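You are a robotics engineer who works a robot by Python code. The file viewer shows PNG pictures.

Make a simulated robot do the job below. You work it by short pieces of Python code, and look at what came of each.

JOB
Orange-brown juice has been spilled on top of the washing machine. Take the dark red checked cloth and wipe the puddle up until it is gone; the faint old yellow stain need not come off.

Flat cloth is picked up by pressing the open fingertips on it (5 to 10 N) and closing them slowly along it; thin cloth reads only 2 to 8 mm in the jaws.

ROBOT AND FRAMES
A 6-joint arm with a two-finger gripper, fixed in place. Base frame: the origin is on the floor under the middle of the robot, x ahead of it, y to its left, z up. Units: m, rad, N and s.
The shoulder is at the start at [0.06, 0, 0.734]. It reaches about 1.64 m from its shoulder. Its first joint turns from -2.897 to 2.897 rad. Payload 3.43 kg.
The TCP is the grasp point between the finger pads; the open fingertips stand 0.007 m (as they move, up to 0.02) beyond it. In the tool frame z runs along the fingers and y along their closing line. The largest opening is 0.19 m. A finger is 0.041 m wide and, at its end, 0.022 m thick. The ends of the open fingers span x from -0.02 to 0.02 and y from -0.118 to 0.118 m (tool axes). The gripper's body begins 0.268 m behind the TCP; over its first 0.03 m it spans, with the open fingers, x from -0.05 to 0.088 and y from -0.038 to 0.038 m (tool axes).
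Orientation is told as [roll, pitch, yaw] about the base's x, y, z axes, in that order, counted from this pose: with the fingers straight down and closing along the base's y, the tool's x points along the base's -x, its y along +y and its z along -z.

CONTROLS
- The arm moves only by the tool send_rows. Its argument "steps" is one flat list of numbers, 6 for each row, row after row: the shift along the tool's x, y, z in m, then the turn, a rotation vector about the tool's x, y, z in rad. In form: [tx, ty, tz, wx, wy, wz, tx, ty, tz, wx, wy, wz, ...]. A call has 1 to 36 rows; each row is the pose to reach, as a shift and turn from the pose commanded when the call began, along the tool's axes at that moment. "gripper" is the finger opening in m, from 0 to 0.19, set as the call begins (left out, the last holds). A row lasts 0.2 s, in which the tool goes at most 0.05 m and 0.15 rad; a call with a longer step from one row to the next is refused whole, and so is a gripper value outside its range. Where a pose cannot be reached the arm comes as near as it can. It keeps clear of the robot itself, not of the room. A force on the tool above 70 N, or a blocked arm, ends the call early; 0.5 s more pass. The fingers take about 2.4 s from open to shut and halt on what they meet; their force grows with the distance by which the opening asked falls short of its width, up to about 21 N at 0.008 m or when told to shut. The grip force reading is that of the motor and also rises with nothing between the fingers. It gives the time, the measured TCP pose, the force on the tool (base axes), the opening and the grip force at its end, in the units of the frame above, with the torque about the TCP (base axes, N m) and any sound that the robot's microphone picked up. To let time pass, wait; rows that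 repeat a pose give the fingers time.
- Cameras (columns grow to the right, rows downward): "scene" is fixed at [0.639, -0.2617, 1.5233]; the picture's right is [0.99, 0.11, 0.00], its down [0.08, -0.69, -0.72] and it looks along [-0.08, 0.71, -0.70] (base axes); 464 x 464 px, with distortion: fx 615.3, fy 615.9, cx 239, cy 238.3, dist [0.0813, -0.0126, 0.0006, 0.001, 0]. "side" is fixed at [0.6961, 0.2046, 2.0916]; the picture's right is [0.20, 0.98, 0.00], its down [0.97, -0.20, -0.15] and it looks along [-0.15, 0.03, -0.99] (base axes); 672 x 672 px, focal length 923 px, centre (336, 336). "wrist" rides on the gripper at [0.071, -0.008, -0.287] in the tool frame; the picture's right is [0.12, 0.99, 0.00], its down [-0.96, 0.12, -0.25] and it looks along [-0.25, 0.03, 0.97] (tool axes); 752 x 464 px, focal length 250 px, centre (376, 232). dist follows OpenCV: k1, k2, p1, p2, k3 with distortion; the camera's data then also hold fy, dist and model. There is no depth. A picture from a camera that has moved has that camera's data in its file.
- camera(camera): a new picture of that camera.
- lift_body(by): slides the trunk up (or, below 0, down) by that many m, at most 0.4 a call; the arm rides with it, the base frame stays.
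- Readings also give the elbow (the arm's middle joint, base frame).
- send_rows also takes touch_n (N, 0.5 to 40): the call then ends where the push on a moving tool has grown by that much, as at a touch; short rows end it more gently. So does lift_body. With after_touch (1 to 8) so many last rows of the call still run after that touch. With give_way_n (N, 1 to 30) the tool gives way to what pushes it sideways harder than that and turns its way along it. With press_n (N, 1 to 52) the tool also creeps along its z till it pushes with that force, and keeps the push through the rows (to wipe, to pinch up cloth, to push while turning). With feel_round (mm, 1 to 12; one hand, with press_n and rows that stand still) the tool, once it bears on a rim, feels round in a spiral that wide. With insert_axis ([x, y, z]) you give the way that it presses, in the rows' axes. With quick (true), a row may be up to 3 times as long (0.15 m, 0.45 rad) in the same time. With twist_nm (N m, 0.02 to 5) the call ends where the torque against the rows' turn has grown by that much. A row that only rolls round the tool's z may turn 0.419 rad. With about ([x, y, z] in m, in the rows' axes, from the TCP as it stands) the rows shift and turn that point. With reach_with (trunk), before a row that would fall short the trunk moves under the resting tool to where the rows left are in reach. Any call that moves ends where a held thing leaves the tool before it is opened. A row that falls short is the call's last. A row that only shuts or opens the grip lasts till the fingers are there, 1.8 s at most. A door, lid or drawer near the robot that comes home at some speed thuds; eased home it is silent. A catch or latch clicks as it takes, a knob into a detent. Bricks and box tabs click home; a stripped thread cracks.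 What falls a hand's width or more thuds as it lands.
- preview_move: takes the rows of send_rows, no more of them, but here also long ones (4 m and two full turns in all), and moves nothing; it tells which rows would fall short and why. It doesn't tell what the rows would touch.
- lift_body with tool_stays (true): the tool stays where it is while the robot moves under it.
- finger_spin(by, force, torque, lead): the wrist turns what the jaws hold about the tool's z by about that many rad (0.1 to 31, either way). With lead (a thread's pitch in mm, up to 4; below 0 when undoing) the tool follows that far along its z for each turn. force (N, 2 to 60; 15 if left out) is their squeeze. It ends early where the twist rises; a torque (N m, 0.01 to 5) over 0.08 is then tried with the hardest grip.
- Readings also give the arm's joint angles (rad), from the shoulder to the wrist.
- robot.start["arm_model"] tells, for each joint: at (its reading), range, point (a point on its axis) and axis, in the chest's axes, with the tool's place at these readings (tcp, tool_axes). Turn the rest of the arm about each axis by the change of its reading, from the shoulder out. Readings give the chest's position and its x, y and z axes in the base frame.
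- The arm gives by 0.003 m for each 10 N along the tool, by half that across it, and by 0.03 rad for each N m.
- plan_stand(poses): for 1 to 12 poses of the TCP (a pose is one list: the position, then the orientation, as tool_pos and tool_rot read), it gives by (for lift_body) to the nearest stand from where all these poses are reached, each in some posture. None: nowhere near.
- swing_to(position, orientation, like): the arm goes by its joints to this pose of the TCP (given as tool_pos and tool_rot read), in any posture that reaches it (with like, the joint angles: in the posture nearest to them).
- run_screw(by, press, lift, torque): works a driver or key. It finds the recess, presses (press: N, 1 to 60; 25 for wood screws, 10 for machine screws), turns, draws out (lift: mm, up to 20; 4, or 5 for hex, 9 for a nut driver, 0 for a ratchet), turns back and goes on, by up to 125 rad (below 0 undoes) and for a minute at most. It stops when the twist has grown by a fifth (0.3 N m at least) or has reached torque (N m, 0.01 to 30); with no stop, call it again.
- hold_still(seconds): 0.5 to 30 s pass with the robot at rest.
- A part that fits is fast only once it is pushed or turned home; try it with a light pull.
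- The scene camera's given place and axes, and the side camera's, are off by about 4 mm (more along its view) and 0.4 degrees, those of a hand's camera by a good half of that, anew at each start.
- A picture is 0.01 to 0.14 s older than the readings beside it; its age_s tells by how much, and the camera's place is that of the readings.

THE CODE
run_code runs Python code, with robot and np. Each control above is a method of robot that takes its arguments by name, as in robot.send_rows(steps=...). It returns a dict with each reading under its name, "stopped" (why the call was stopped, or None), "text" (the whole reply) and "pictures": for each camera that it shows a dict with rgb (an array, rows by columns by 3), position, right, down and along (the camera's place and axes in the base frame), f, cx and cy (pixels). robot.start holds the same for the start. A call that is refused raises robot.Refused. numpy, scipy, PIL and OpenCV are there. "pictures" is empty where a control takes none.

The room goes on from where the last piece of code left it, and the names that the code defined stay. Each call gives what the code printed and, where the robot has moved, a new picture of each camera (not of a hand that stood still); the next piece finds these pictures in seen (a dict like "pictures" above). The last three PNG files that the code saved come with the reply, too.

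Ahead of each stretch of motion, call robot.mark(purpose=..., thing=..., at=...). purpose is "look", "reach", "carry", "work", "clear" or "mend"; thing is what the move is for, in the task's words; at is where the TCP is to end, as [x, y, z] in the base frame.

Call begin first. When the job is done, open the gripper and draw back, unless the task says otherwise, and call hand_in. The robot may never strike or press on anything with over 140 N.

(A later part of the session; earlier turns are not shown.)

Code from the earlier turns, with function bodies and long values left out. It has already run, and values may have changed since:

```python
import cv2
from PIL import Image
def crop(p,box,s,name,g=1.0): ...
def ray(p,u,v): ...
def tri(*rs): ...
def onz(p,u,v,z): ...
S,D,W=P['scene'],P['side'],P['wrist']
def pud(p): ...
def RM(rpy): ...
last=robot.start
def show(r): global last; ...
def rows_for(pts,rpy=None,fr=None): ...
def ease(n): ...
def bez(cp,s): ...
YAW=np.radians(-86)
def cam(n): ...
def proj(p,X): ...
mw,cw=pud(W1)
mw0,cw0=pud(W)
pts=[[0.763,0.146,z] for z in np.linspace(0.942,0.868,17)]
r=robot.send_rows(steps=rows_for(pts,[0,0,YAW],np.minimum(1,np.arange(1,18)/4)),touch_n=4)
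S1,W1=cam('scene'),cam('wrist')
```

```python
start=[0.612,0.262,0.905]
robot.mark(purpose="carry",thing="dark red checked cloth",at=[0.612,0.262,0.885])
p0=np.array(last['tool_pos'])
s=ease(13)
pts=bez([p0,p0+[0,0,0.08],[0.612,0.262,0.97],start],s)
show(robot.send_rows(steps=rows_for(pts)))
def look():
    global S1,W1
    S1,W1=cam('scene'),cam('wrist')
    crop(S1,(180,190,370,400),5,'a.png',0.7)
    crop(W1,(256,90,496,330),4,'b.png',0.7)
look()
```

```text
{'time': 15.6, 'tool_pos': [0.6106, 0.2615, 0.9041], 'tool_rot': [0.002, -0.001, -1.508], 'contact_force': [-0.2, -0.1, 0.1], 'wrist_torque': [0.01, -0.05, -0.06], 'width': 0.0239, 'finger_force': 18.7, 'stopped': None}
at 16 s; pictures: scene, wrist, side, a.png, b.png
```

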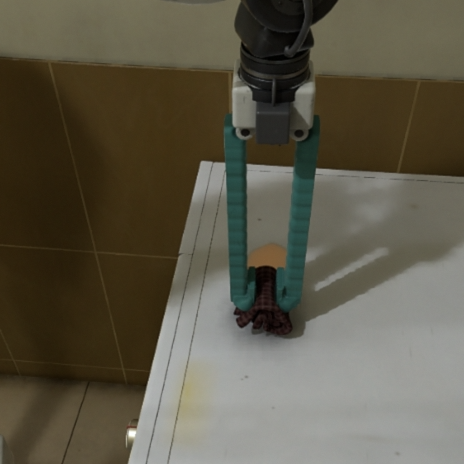

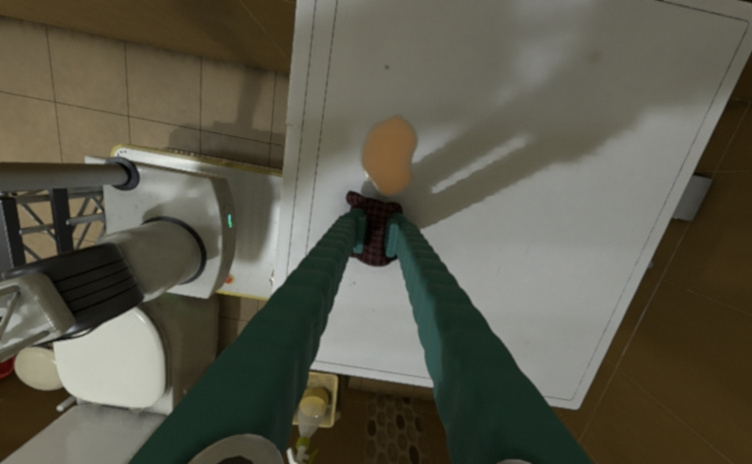

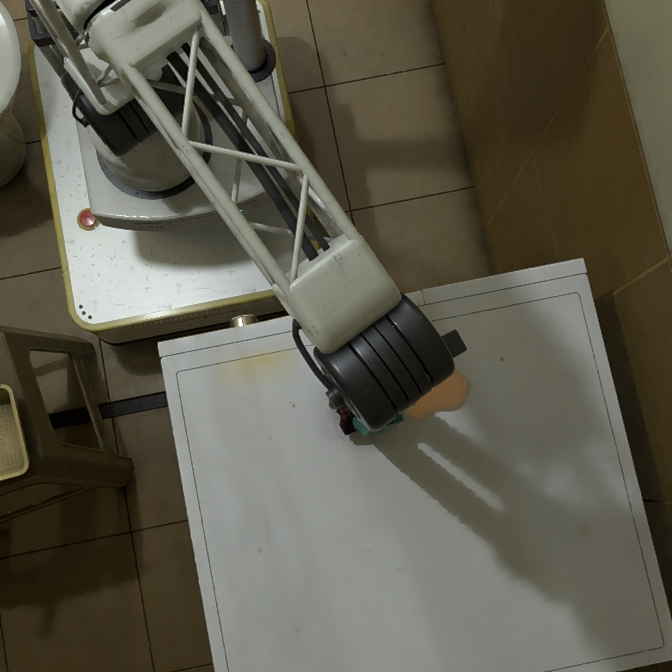

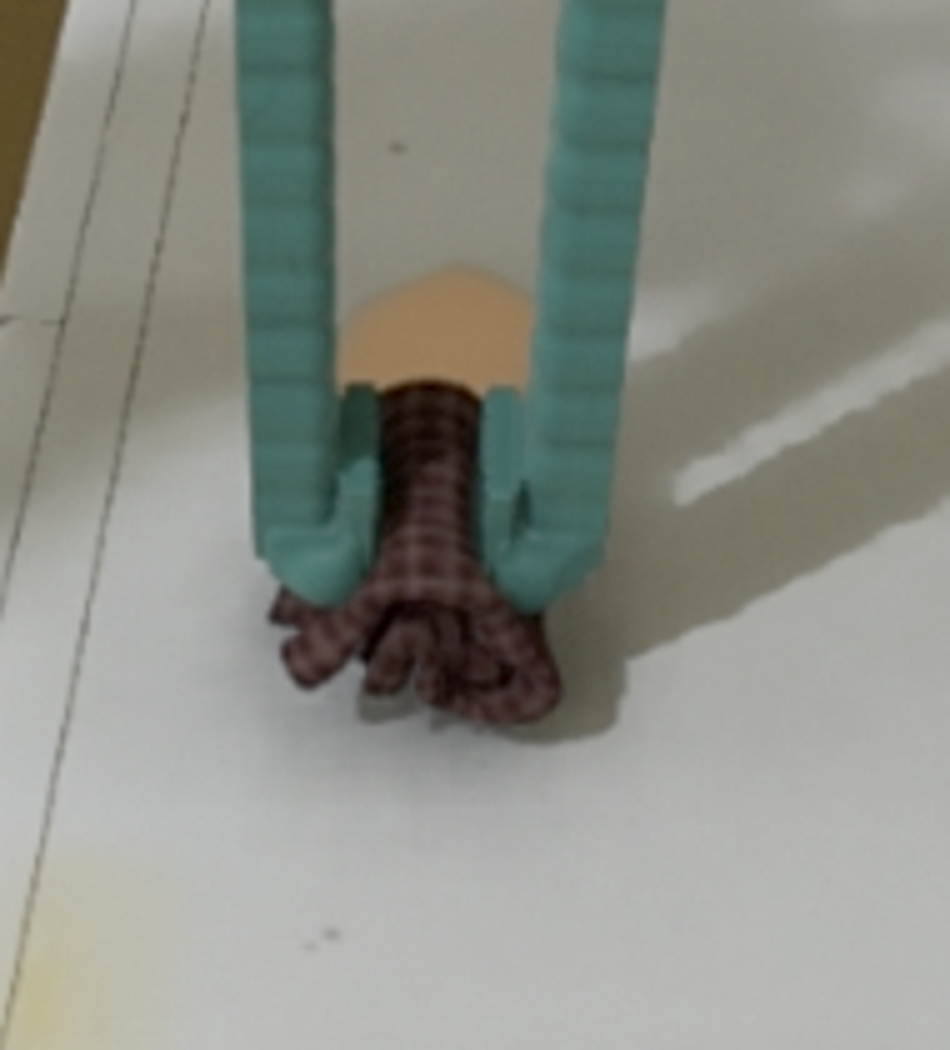

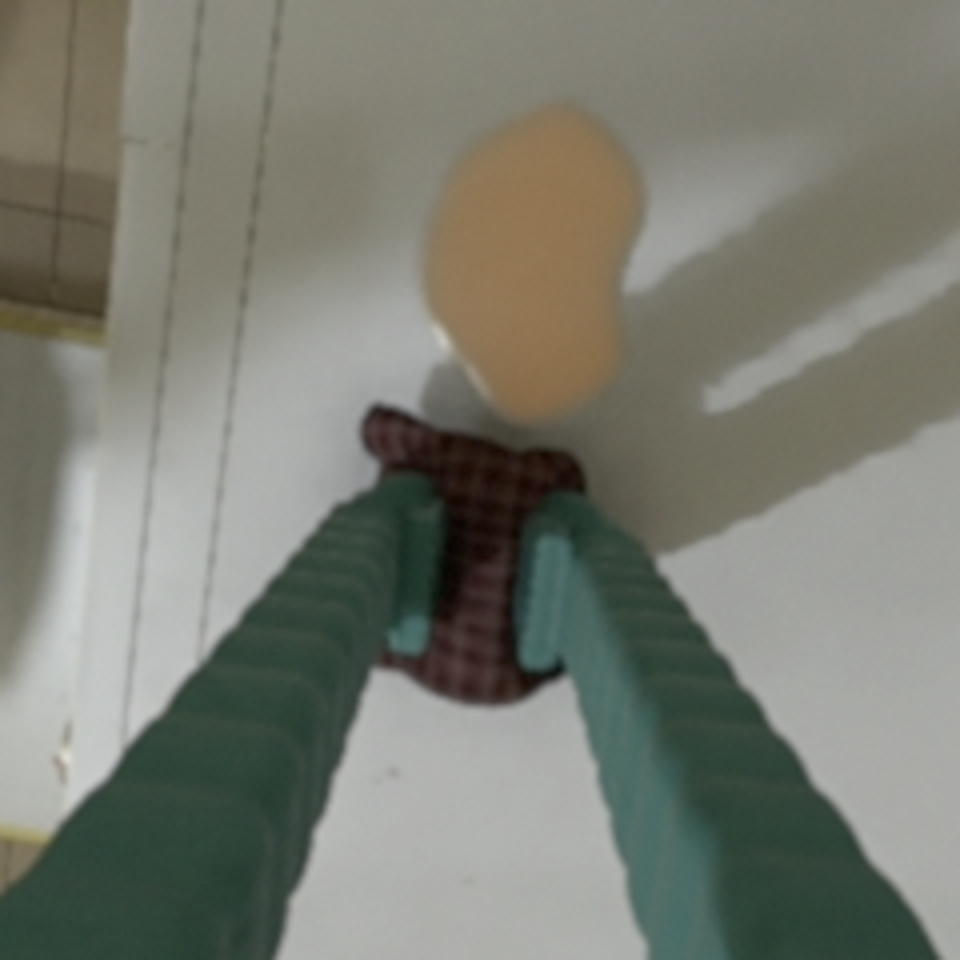

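```python
robot.mark(purpose="work",thing="juice puddle",at=[0.612,0.435,0.885])
pts=[[0.612,0.264,z] for z in np.linspace(0.900,0.878,6)]
show(robot.send_rows(steps=rows_for(pts),touch_n=4))
def wipe(xy,n=7):
    p0=np.array(last['tool_pos']);Ra=RM([0,0,last['tool_rot'][2]])
    st=[]
    for q in xy:
        d=Ra.T@np.array([q[0]-p0[0],q[1]-p0[1],0]);st+=[float(d[0]),float(d[1]),0.,0.,0.,0.]
    show(robot.send_rows(steps=st,press_n=n))
wipe([[0.612,y] for y in np.linspace(0.268,0.435,20)])
look()
```

```text
{'time': 17.4, 'tool_pos': [0.6132, 0.2656, 0.889], 'tool_rot': [0.004, -0.001, -1.508], 'contact_force': [0.8, -0.5, 1.9], 'wrist_torque': [0.04, -0.11, -0.03], 'width': 0.0239, 'finger_force': 18.7, 'stopped': "stopped in row 6: the force on the tool changed by as much as was asked; the commanded pose now lies on the row's line, as far along as the tool got"}
{'time': 21.9, 'tool_pos': [0.6123, 0.4336, 0.8851], 'tool_rot': [0.006, -0.006, -1.508], 'contact_force': [-0.7, -2.0, 6.6], 'wrist_torque': [-0.07, -0.16, -0.07], 'width': 0.0239, 'finger_force': 18.6, 'stopped': None}
at 22 s; pictures: scene, wrist, side, a.png, b.png
```

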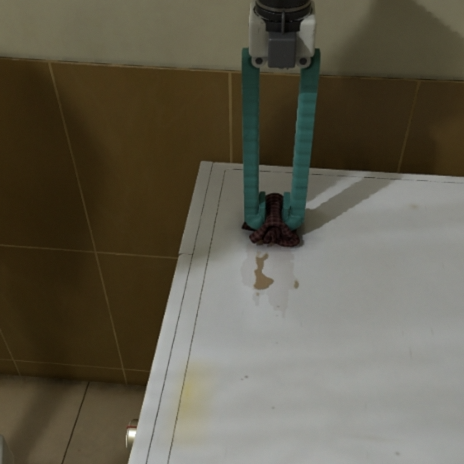

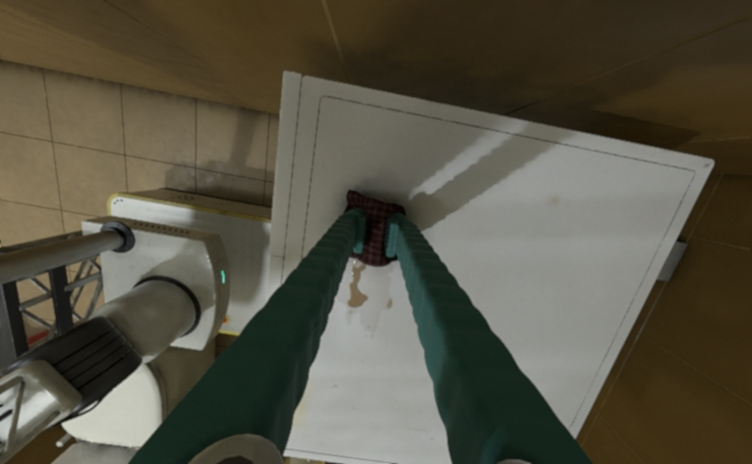

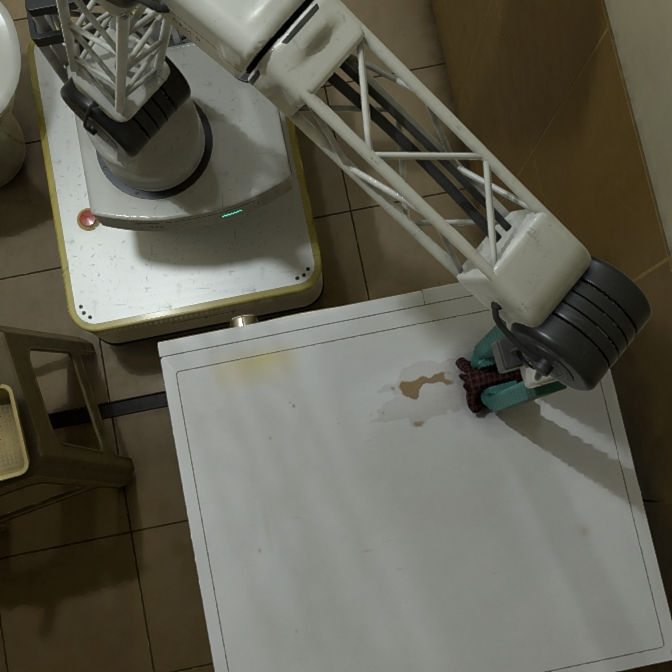

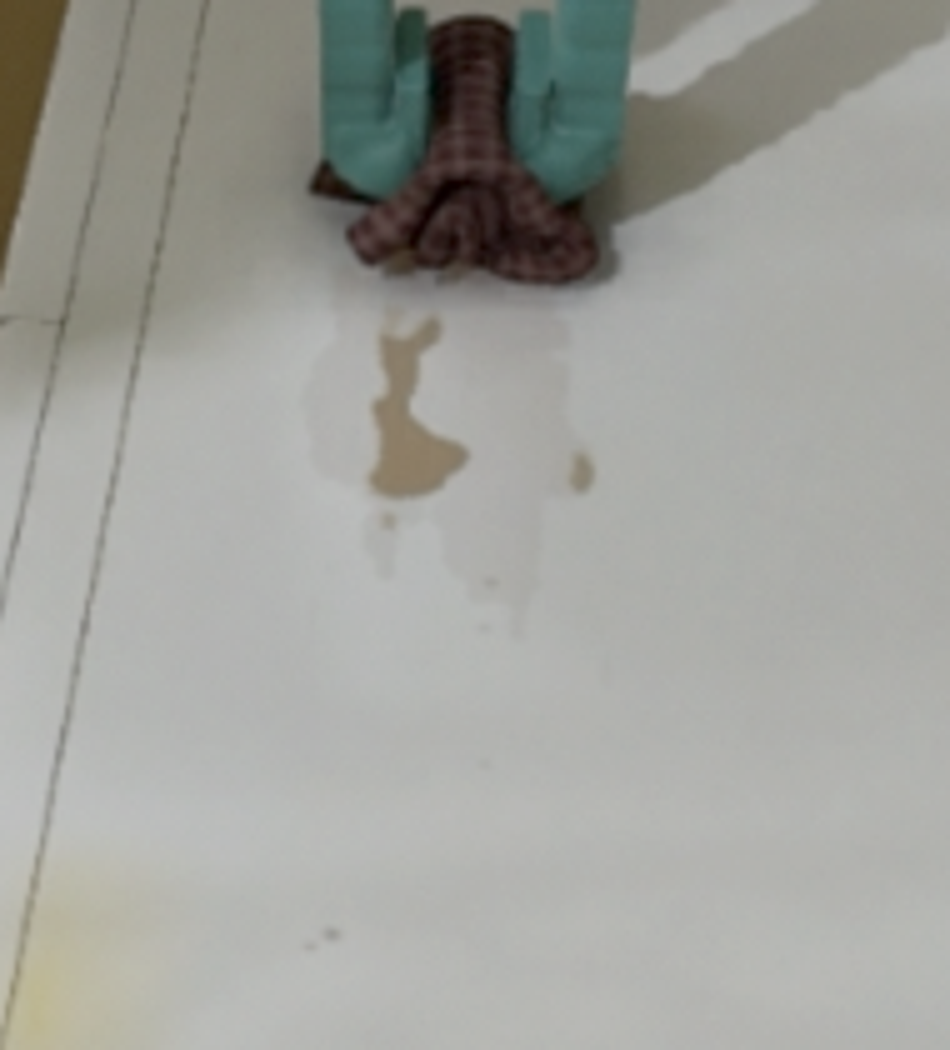

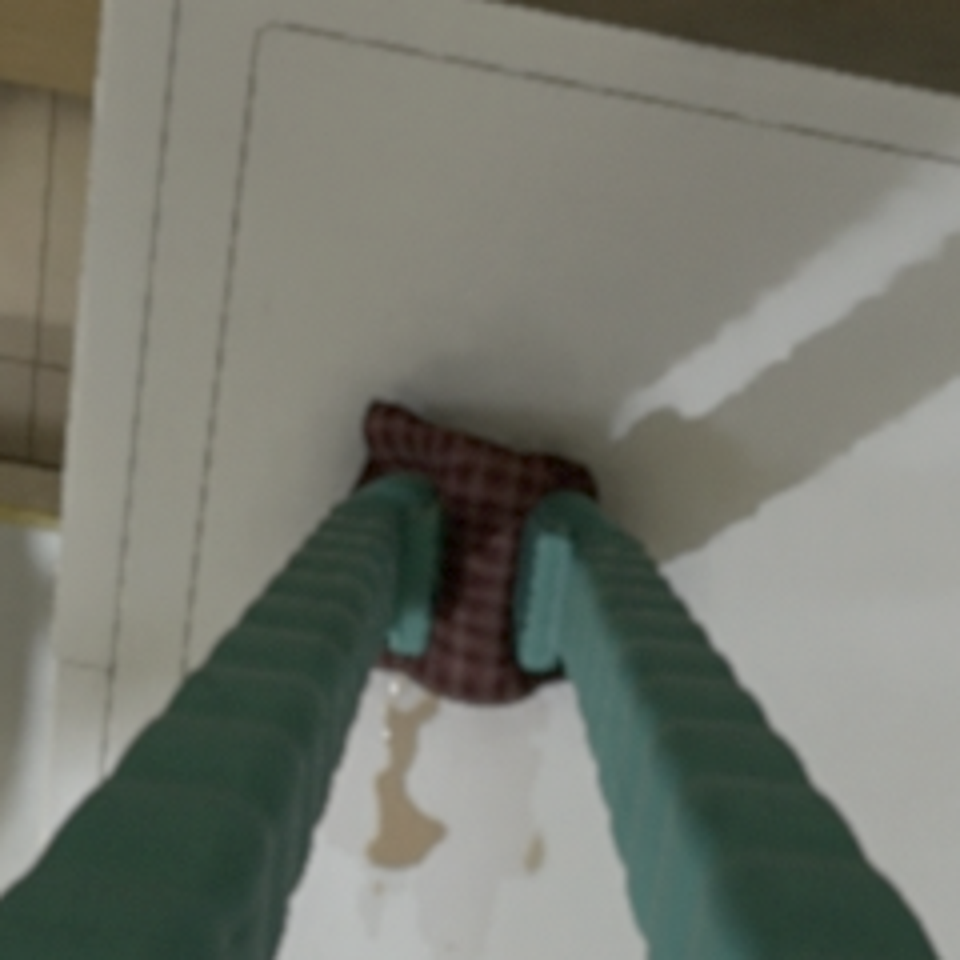

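```python
def rect(p,z=0.864,x0=0.52,x1=0.72,y0=0.18,y1=0.52,res=0.0004):
    xs=np.arange(x0,x1,res);ys=np.arange(y1,y0,-res)
    X,Y=np.meshgrid(xs,ys);d=np.stack([X,Y,np.full_like(X,z)],-1)-p['position']
    x,y=d@p['right']/(d@p['along']),d@p['down']/(d@p['along'])
    if 'dist' in p:
        r=x*x+y*y;k=1+p['dist'][0]*r+p['dist'][1]*r*r;x=x*k;y=y*k
    u=(p['cx']+p['f']*x-.5).astype(np.float32);v=(p['cy']+p.get('fy',p['f'])*y-.5).astype(np.float32)
    a=cv2.remap(p['rgb'],u,v,cv2.INTER_CUBIC).astype(float)
    m=np.median(a.reshape(-1,3),0)
    a=np.clip((a-m)*3+160,0,255).astype(np.uint8).copy()
    for xx in np.arange(x0+.02,x1,0.04):
        i=int((xx-x0)/res);cv2.line(a,(i,0),(i,10),(0,0,255),1);cv2.putText(a,'%.2f'%xx,(i-15,24),0,.4,(0,0,255))
    for yy in np.arange(y0+.02,y1,0.04):
        i=int((y1-yy)/res);cv2.line(a,(0,i),(10,i),(0,0,255),1);cv2.putText(a,'%.2f'%yy,(12,i+4),0,.4,(0,0,255))
    return a
def maps(**k):
    Image.fromarray(np.hstack([rect(cam(n),**k) for n in ('scene','side','wrist')])).save('m.png')
maps()
```

```text
at 22 s; pictures: m.png
```

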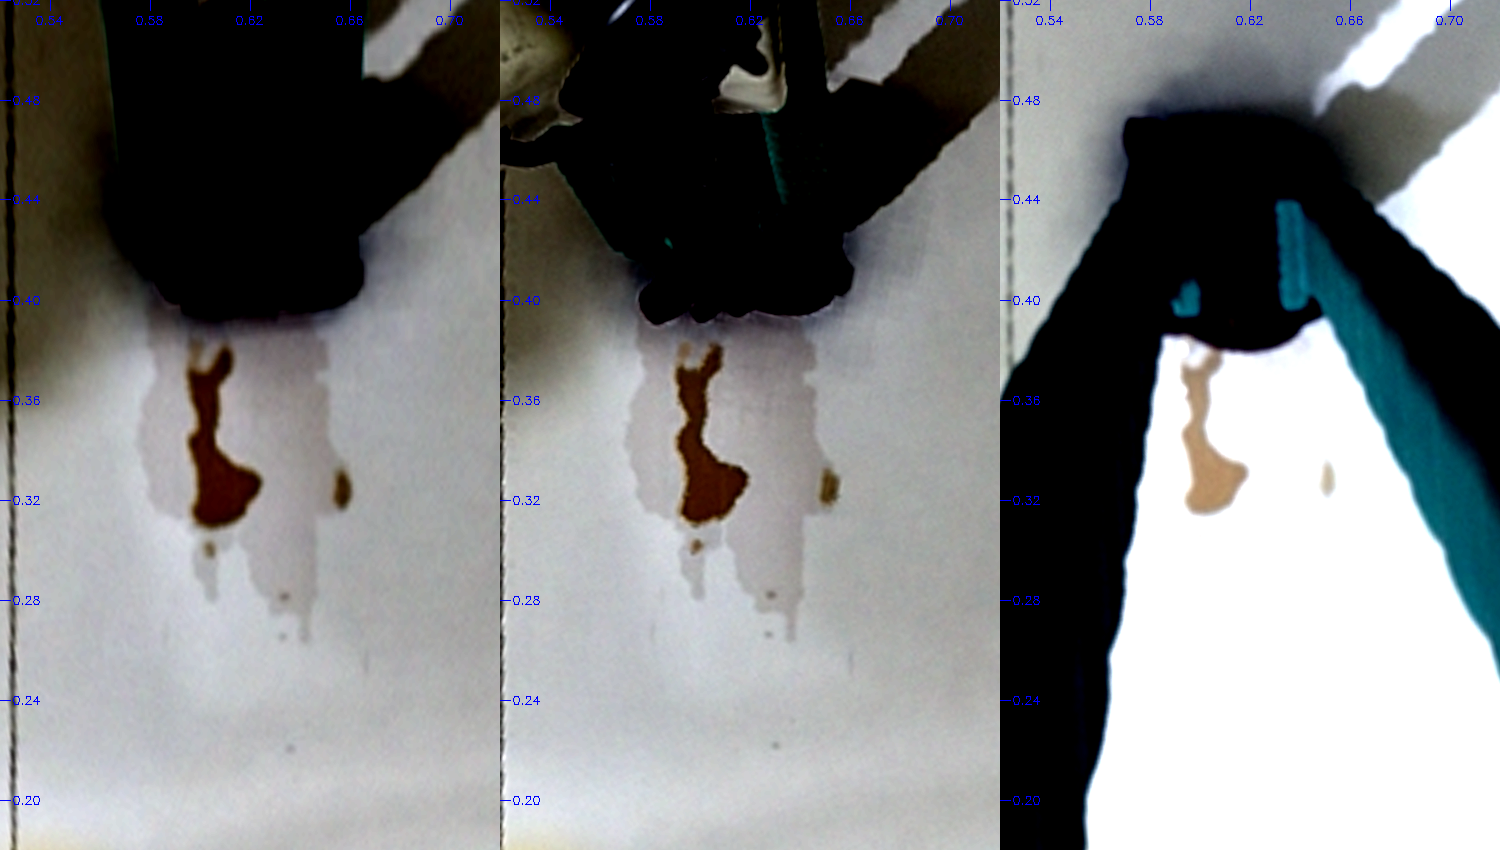

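```python
from scipy.interpolate import splprep,splev
def path(wp,step=0.009):
    # rounded polyline, evenly sampled
    q=np.array(wp,float)
    for _ in range(4):
        q=np.vstack([q[:1]]+[[.75*a+.25*b,.25*a+.75*b] for a,b in zip(q[:-1],q[1:])]+[q[-1:]])
    L=np.r_[0,np.cumsum(np.linalg.norm(np.diff(q,axis=0),axis=1))]
    n=min(36,int(np.ceil(L[-1]/step)));t=np.arange(1,n+1)/n*L[-1]
    return np.stack([np.interp(t,L,q[:,i]) for i in range(q.shape[1])],1)
robot.mark(purpose="work",thing="juice puddle",at=[0.586,0.26,0.885])
wipe(path([last['tool_pos'][:2],[0.600,0.445],[0.585,0.44],[0.585,0.41],[0.586,0.26]]),8)
look();maps()
```

```text
{'time': 27.2, 'tool_pos': [0.5846, 0.2605, 0.8851], 'tool_rot': [0.007, 0.001, -1.506], 'contact_force': [-0.4, 2.6, 8.3], 'wrist_torque': [0.05, -0.21, -0.01], 'width': 0.0239, 'finger_force': 18.6, 'stopped': None}
at 27 s; pictures: scene, wrist, side, a.png, b.png, m.png
```

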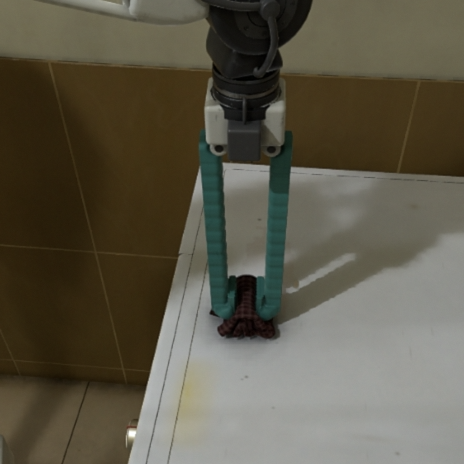

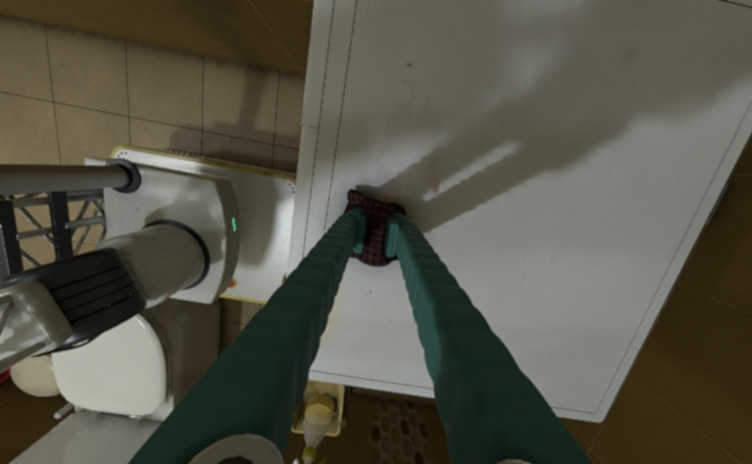

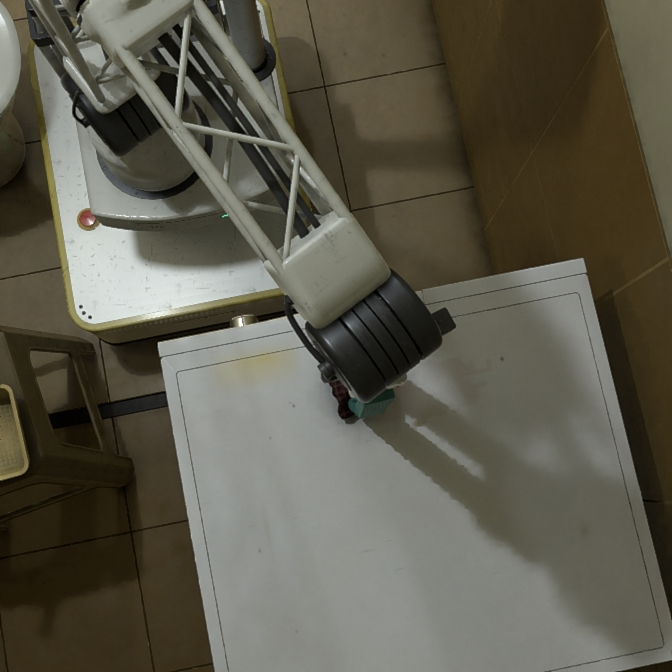

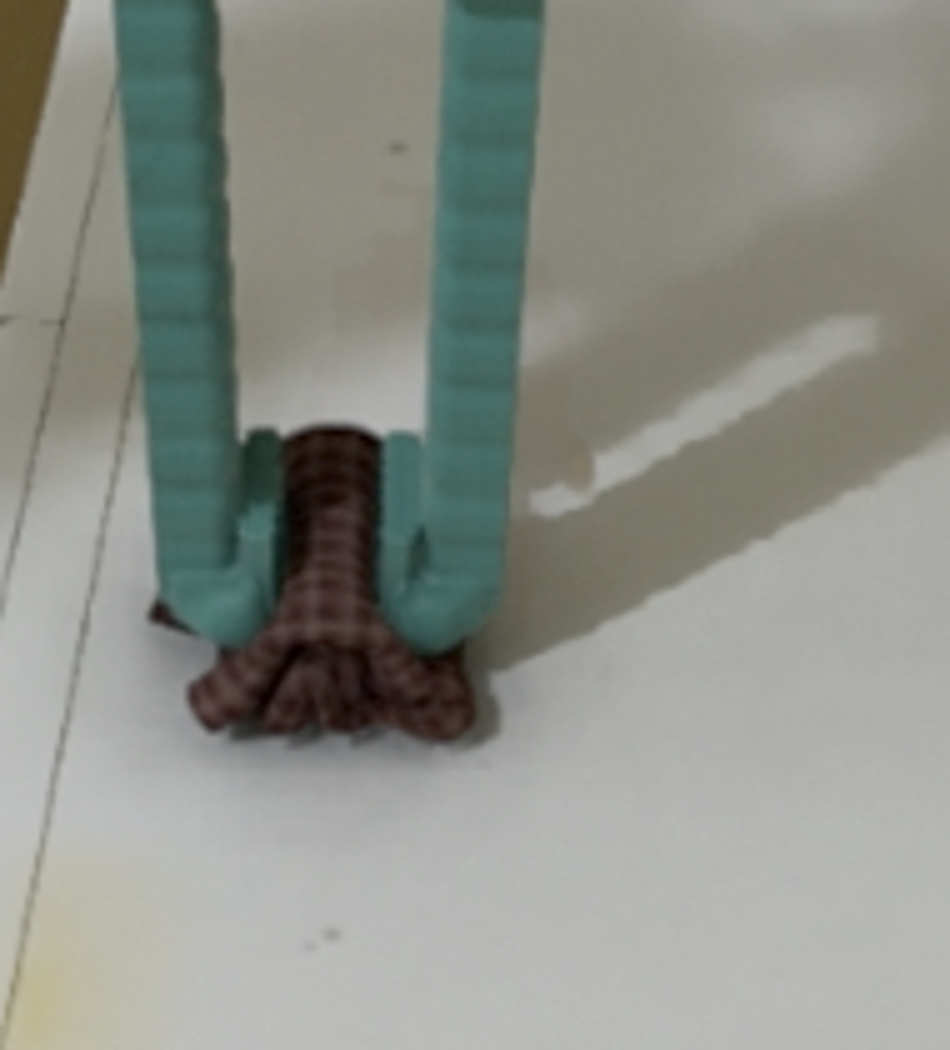

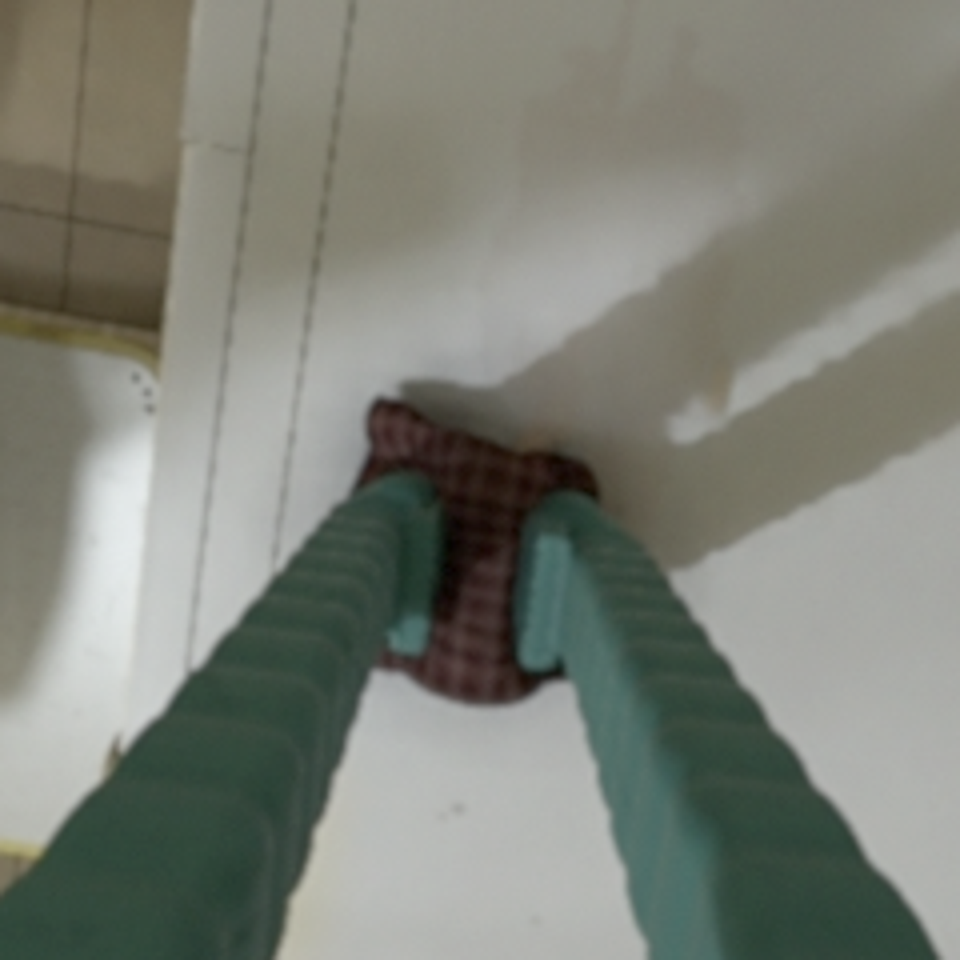

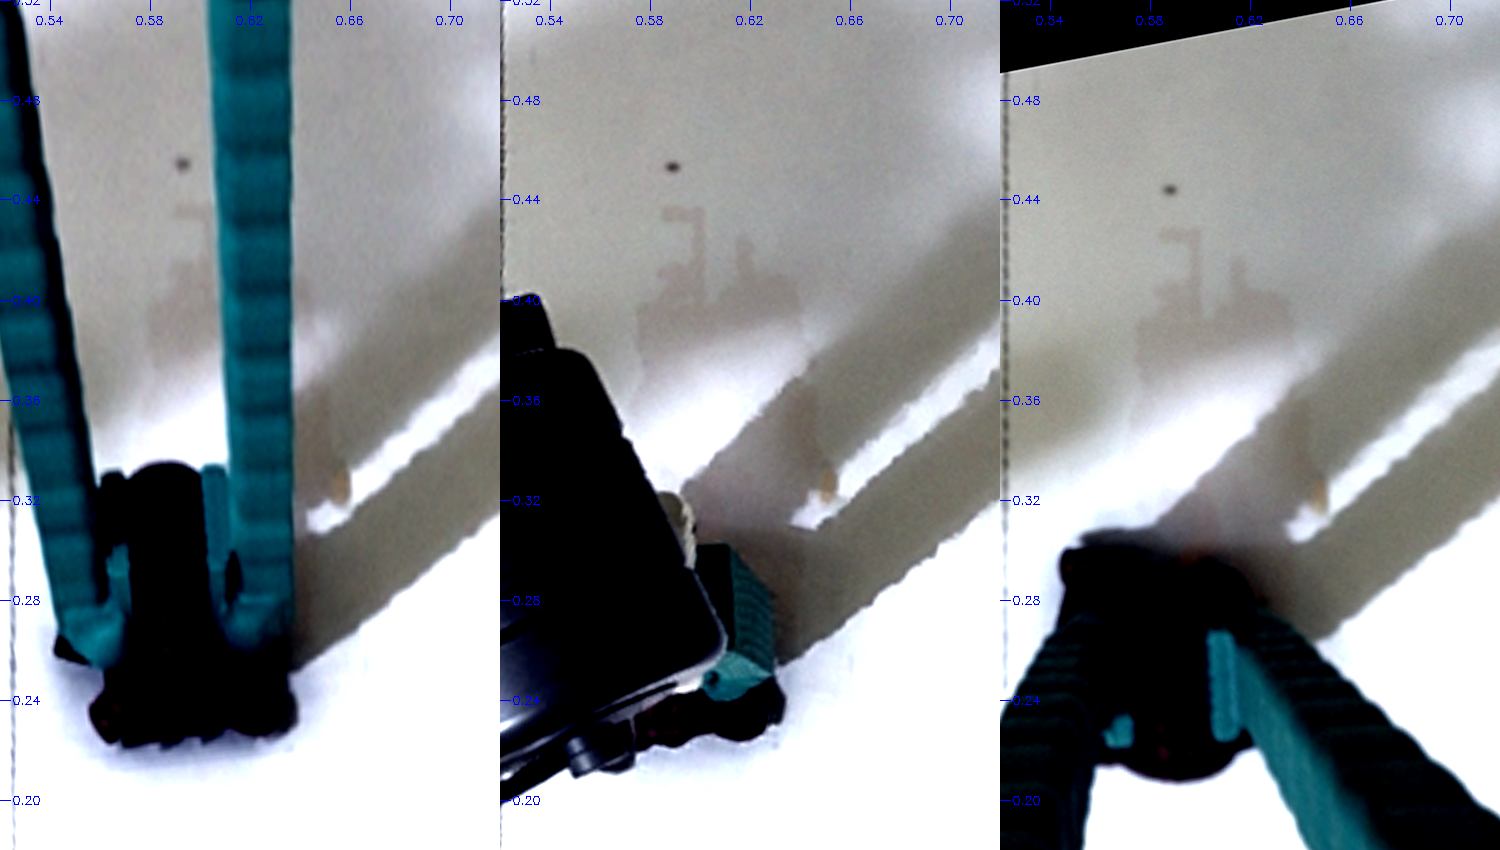

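```python
robot.mark(purpose="work",thing="juice puddle",at=[0.630,0.455,0.885])
wipe(path([last['tool_pos'][:2],[0.59,0.24],[0.630,0.24],[0.632,0.28],[0.632,0.35],[0.628,0.455]],0.008),8)
look();maps()
```

```text
{'time': 34.4, 'tool_pos': [0.6287, 0.4549, 0.8852], 'tool_rot': [0.006, -0.005, -1.508], 'contact_force': [0.3, -3.3, 8.1], 'wrist_torque': [-0.03, -0.22, -0.03], 'width': 0.0239, 'finger_force': 18.2, 'stopped': None}
at 34 s; pictures: scene, wrist, side, a.png, b.png, m.png
```

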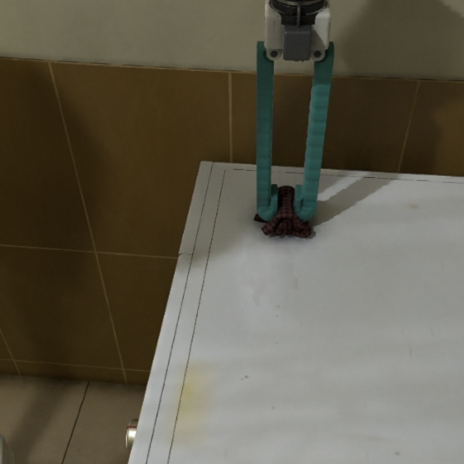

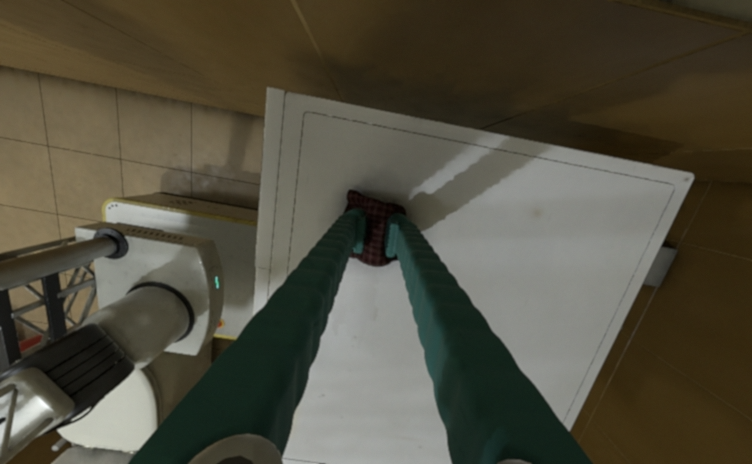

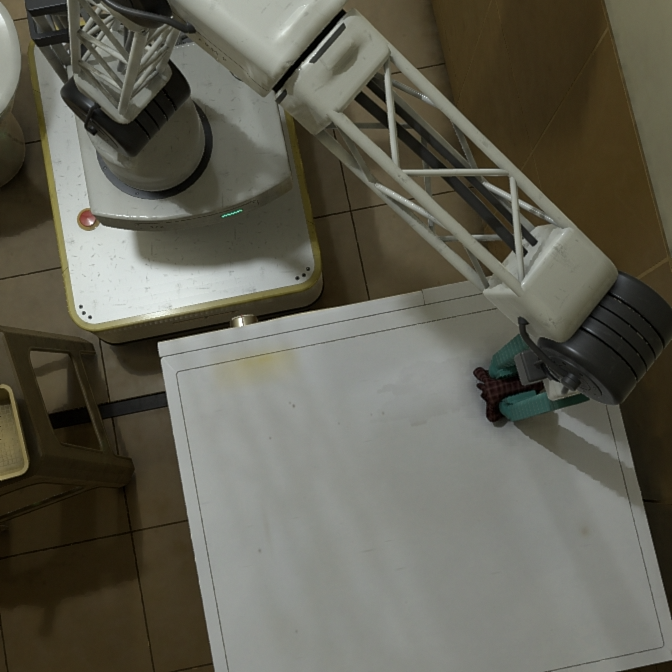

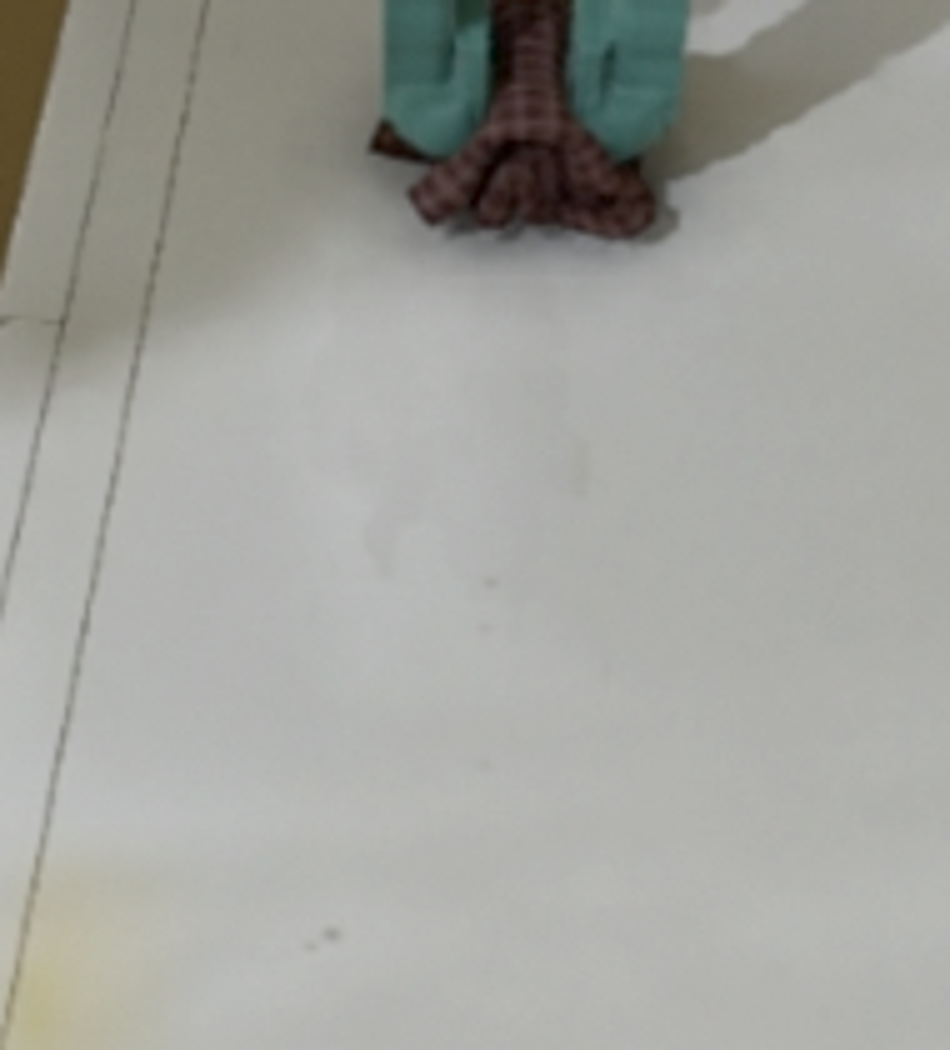

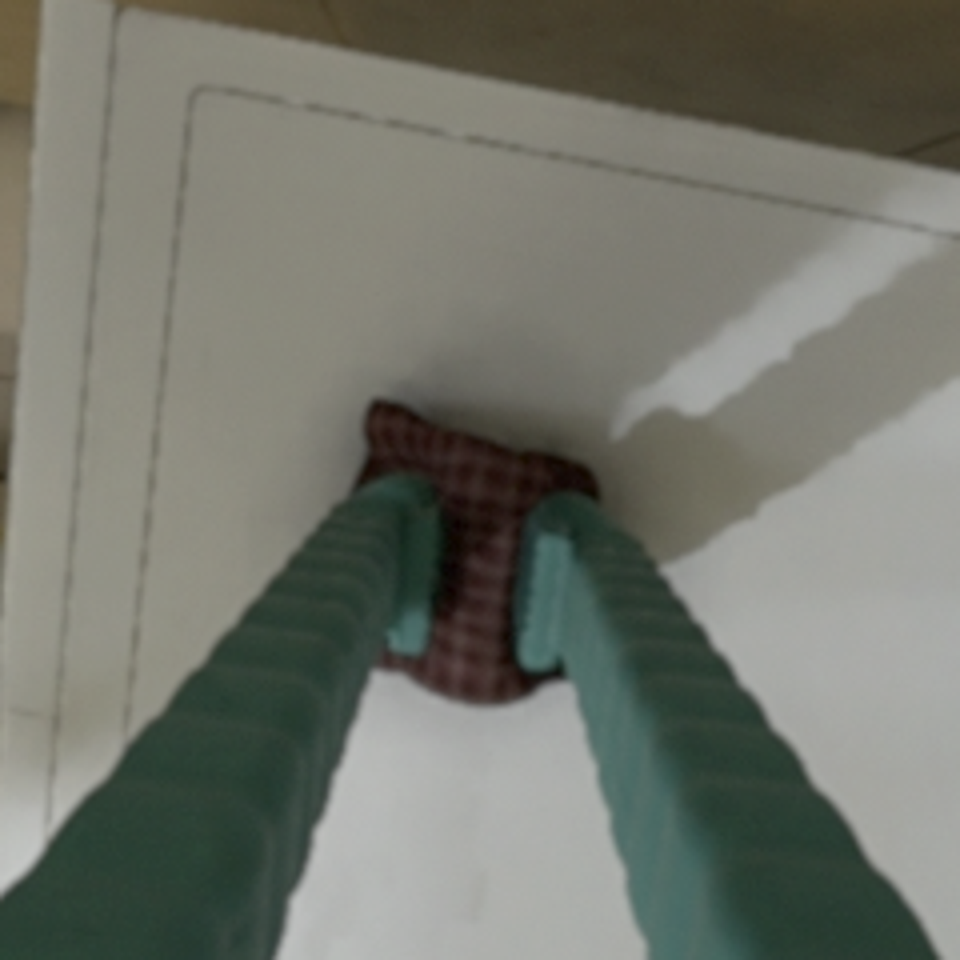

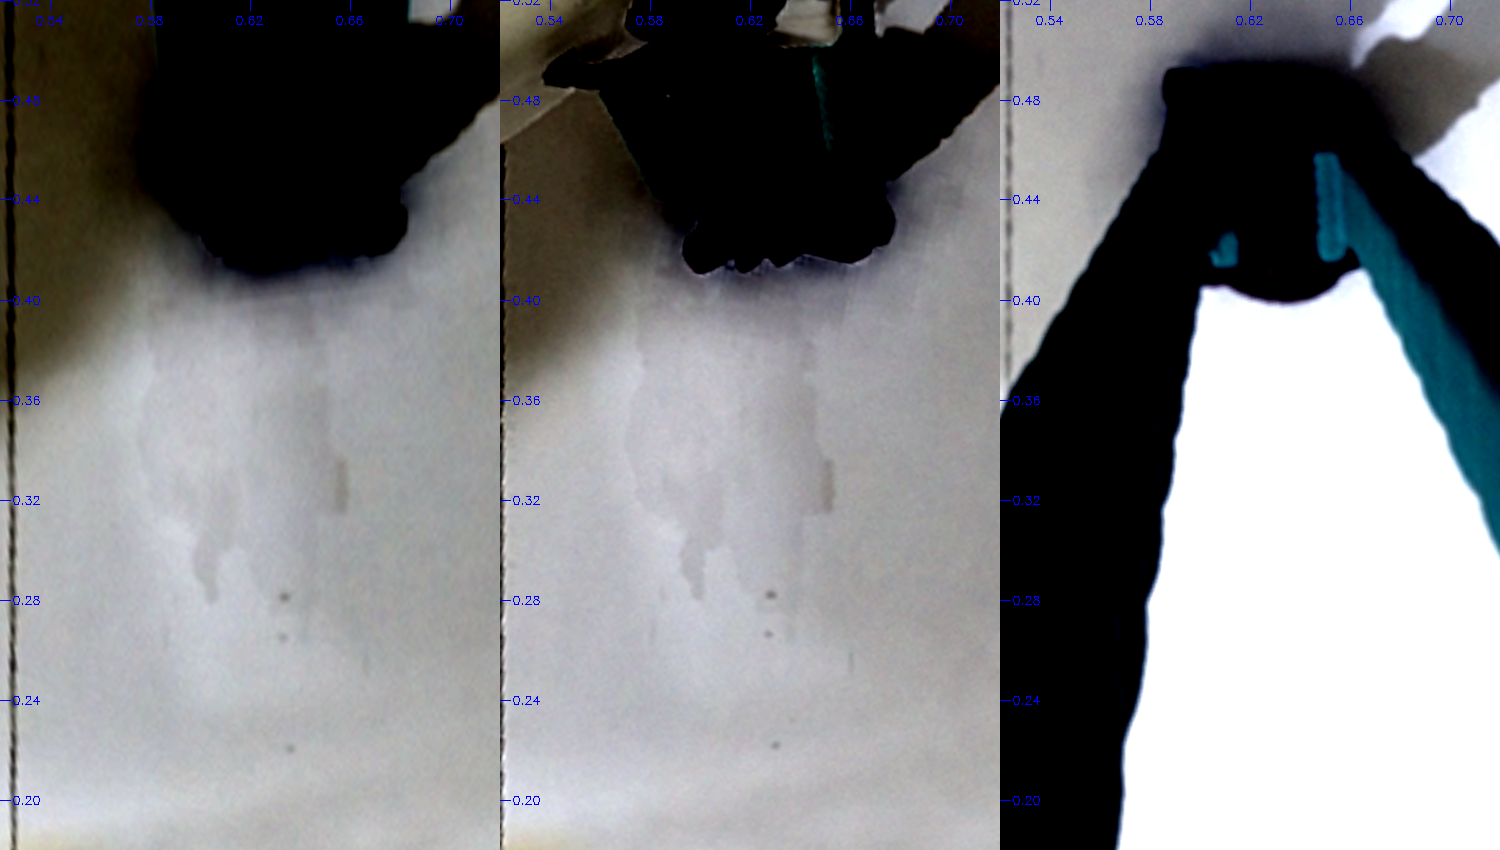

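```python
robot.mark(purpose="work",thing="juice puddle",at=[0.635,0.262,0.885])
wipe(path([last['tool_pos'][:2],[0.565,0.425],[0.655,0.39],[0.555,0.355],[0.665,0.328],[0.56,0.30],[0.635,0.262]],0.009),8)
look();maps()
```

```text
{'time': 42.1, 'tool_pos': [0.6344, 0.2618, 0.8845], 'tool_rot': [0.005, 0.0, -1.507], 'contact_force': [-2.6, -0.1, 8.0], 'wrist_torque': [0.04, -0.11, -0.01], 'width': 0.0239, 'finger_force': 17.7, 'stopped': None}
at 42 s; pictures: scene, wrist, side, a.png, b.png, m.png
```

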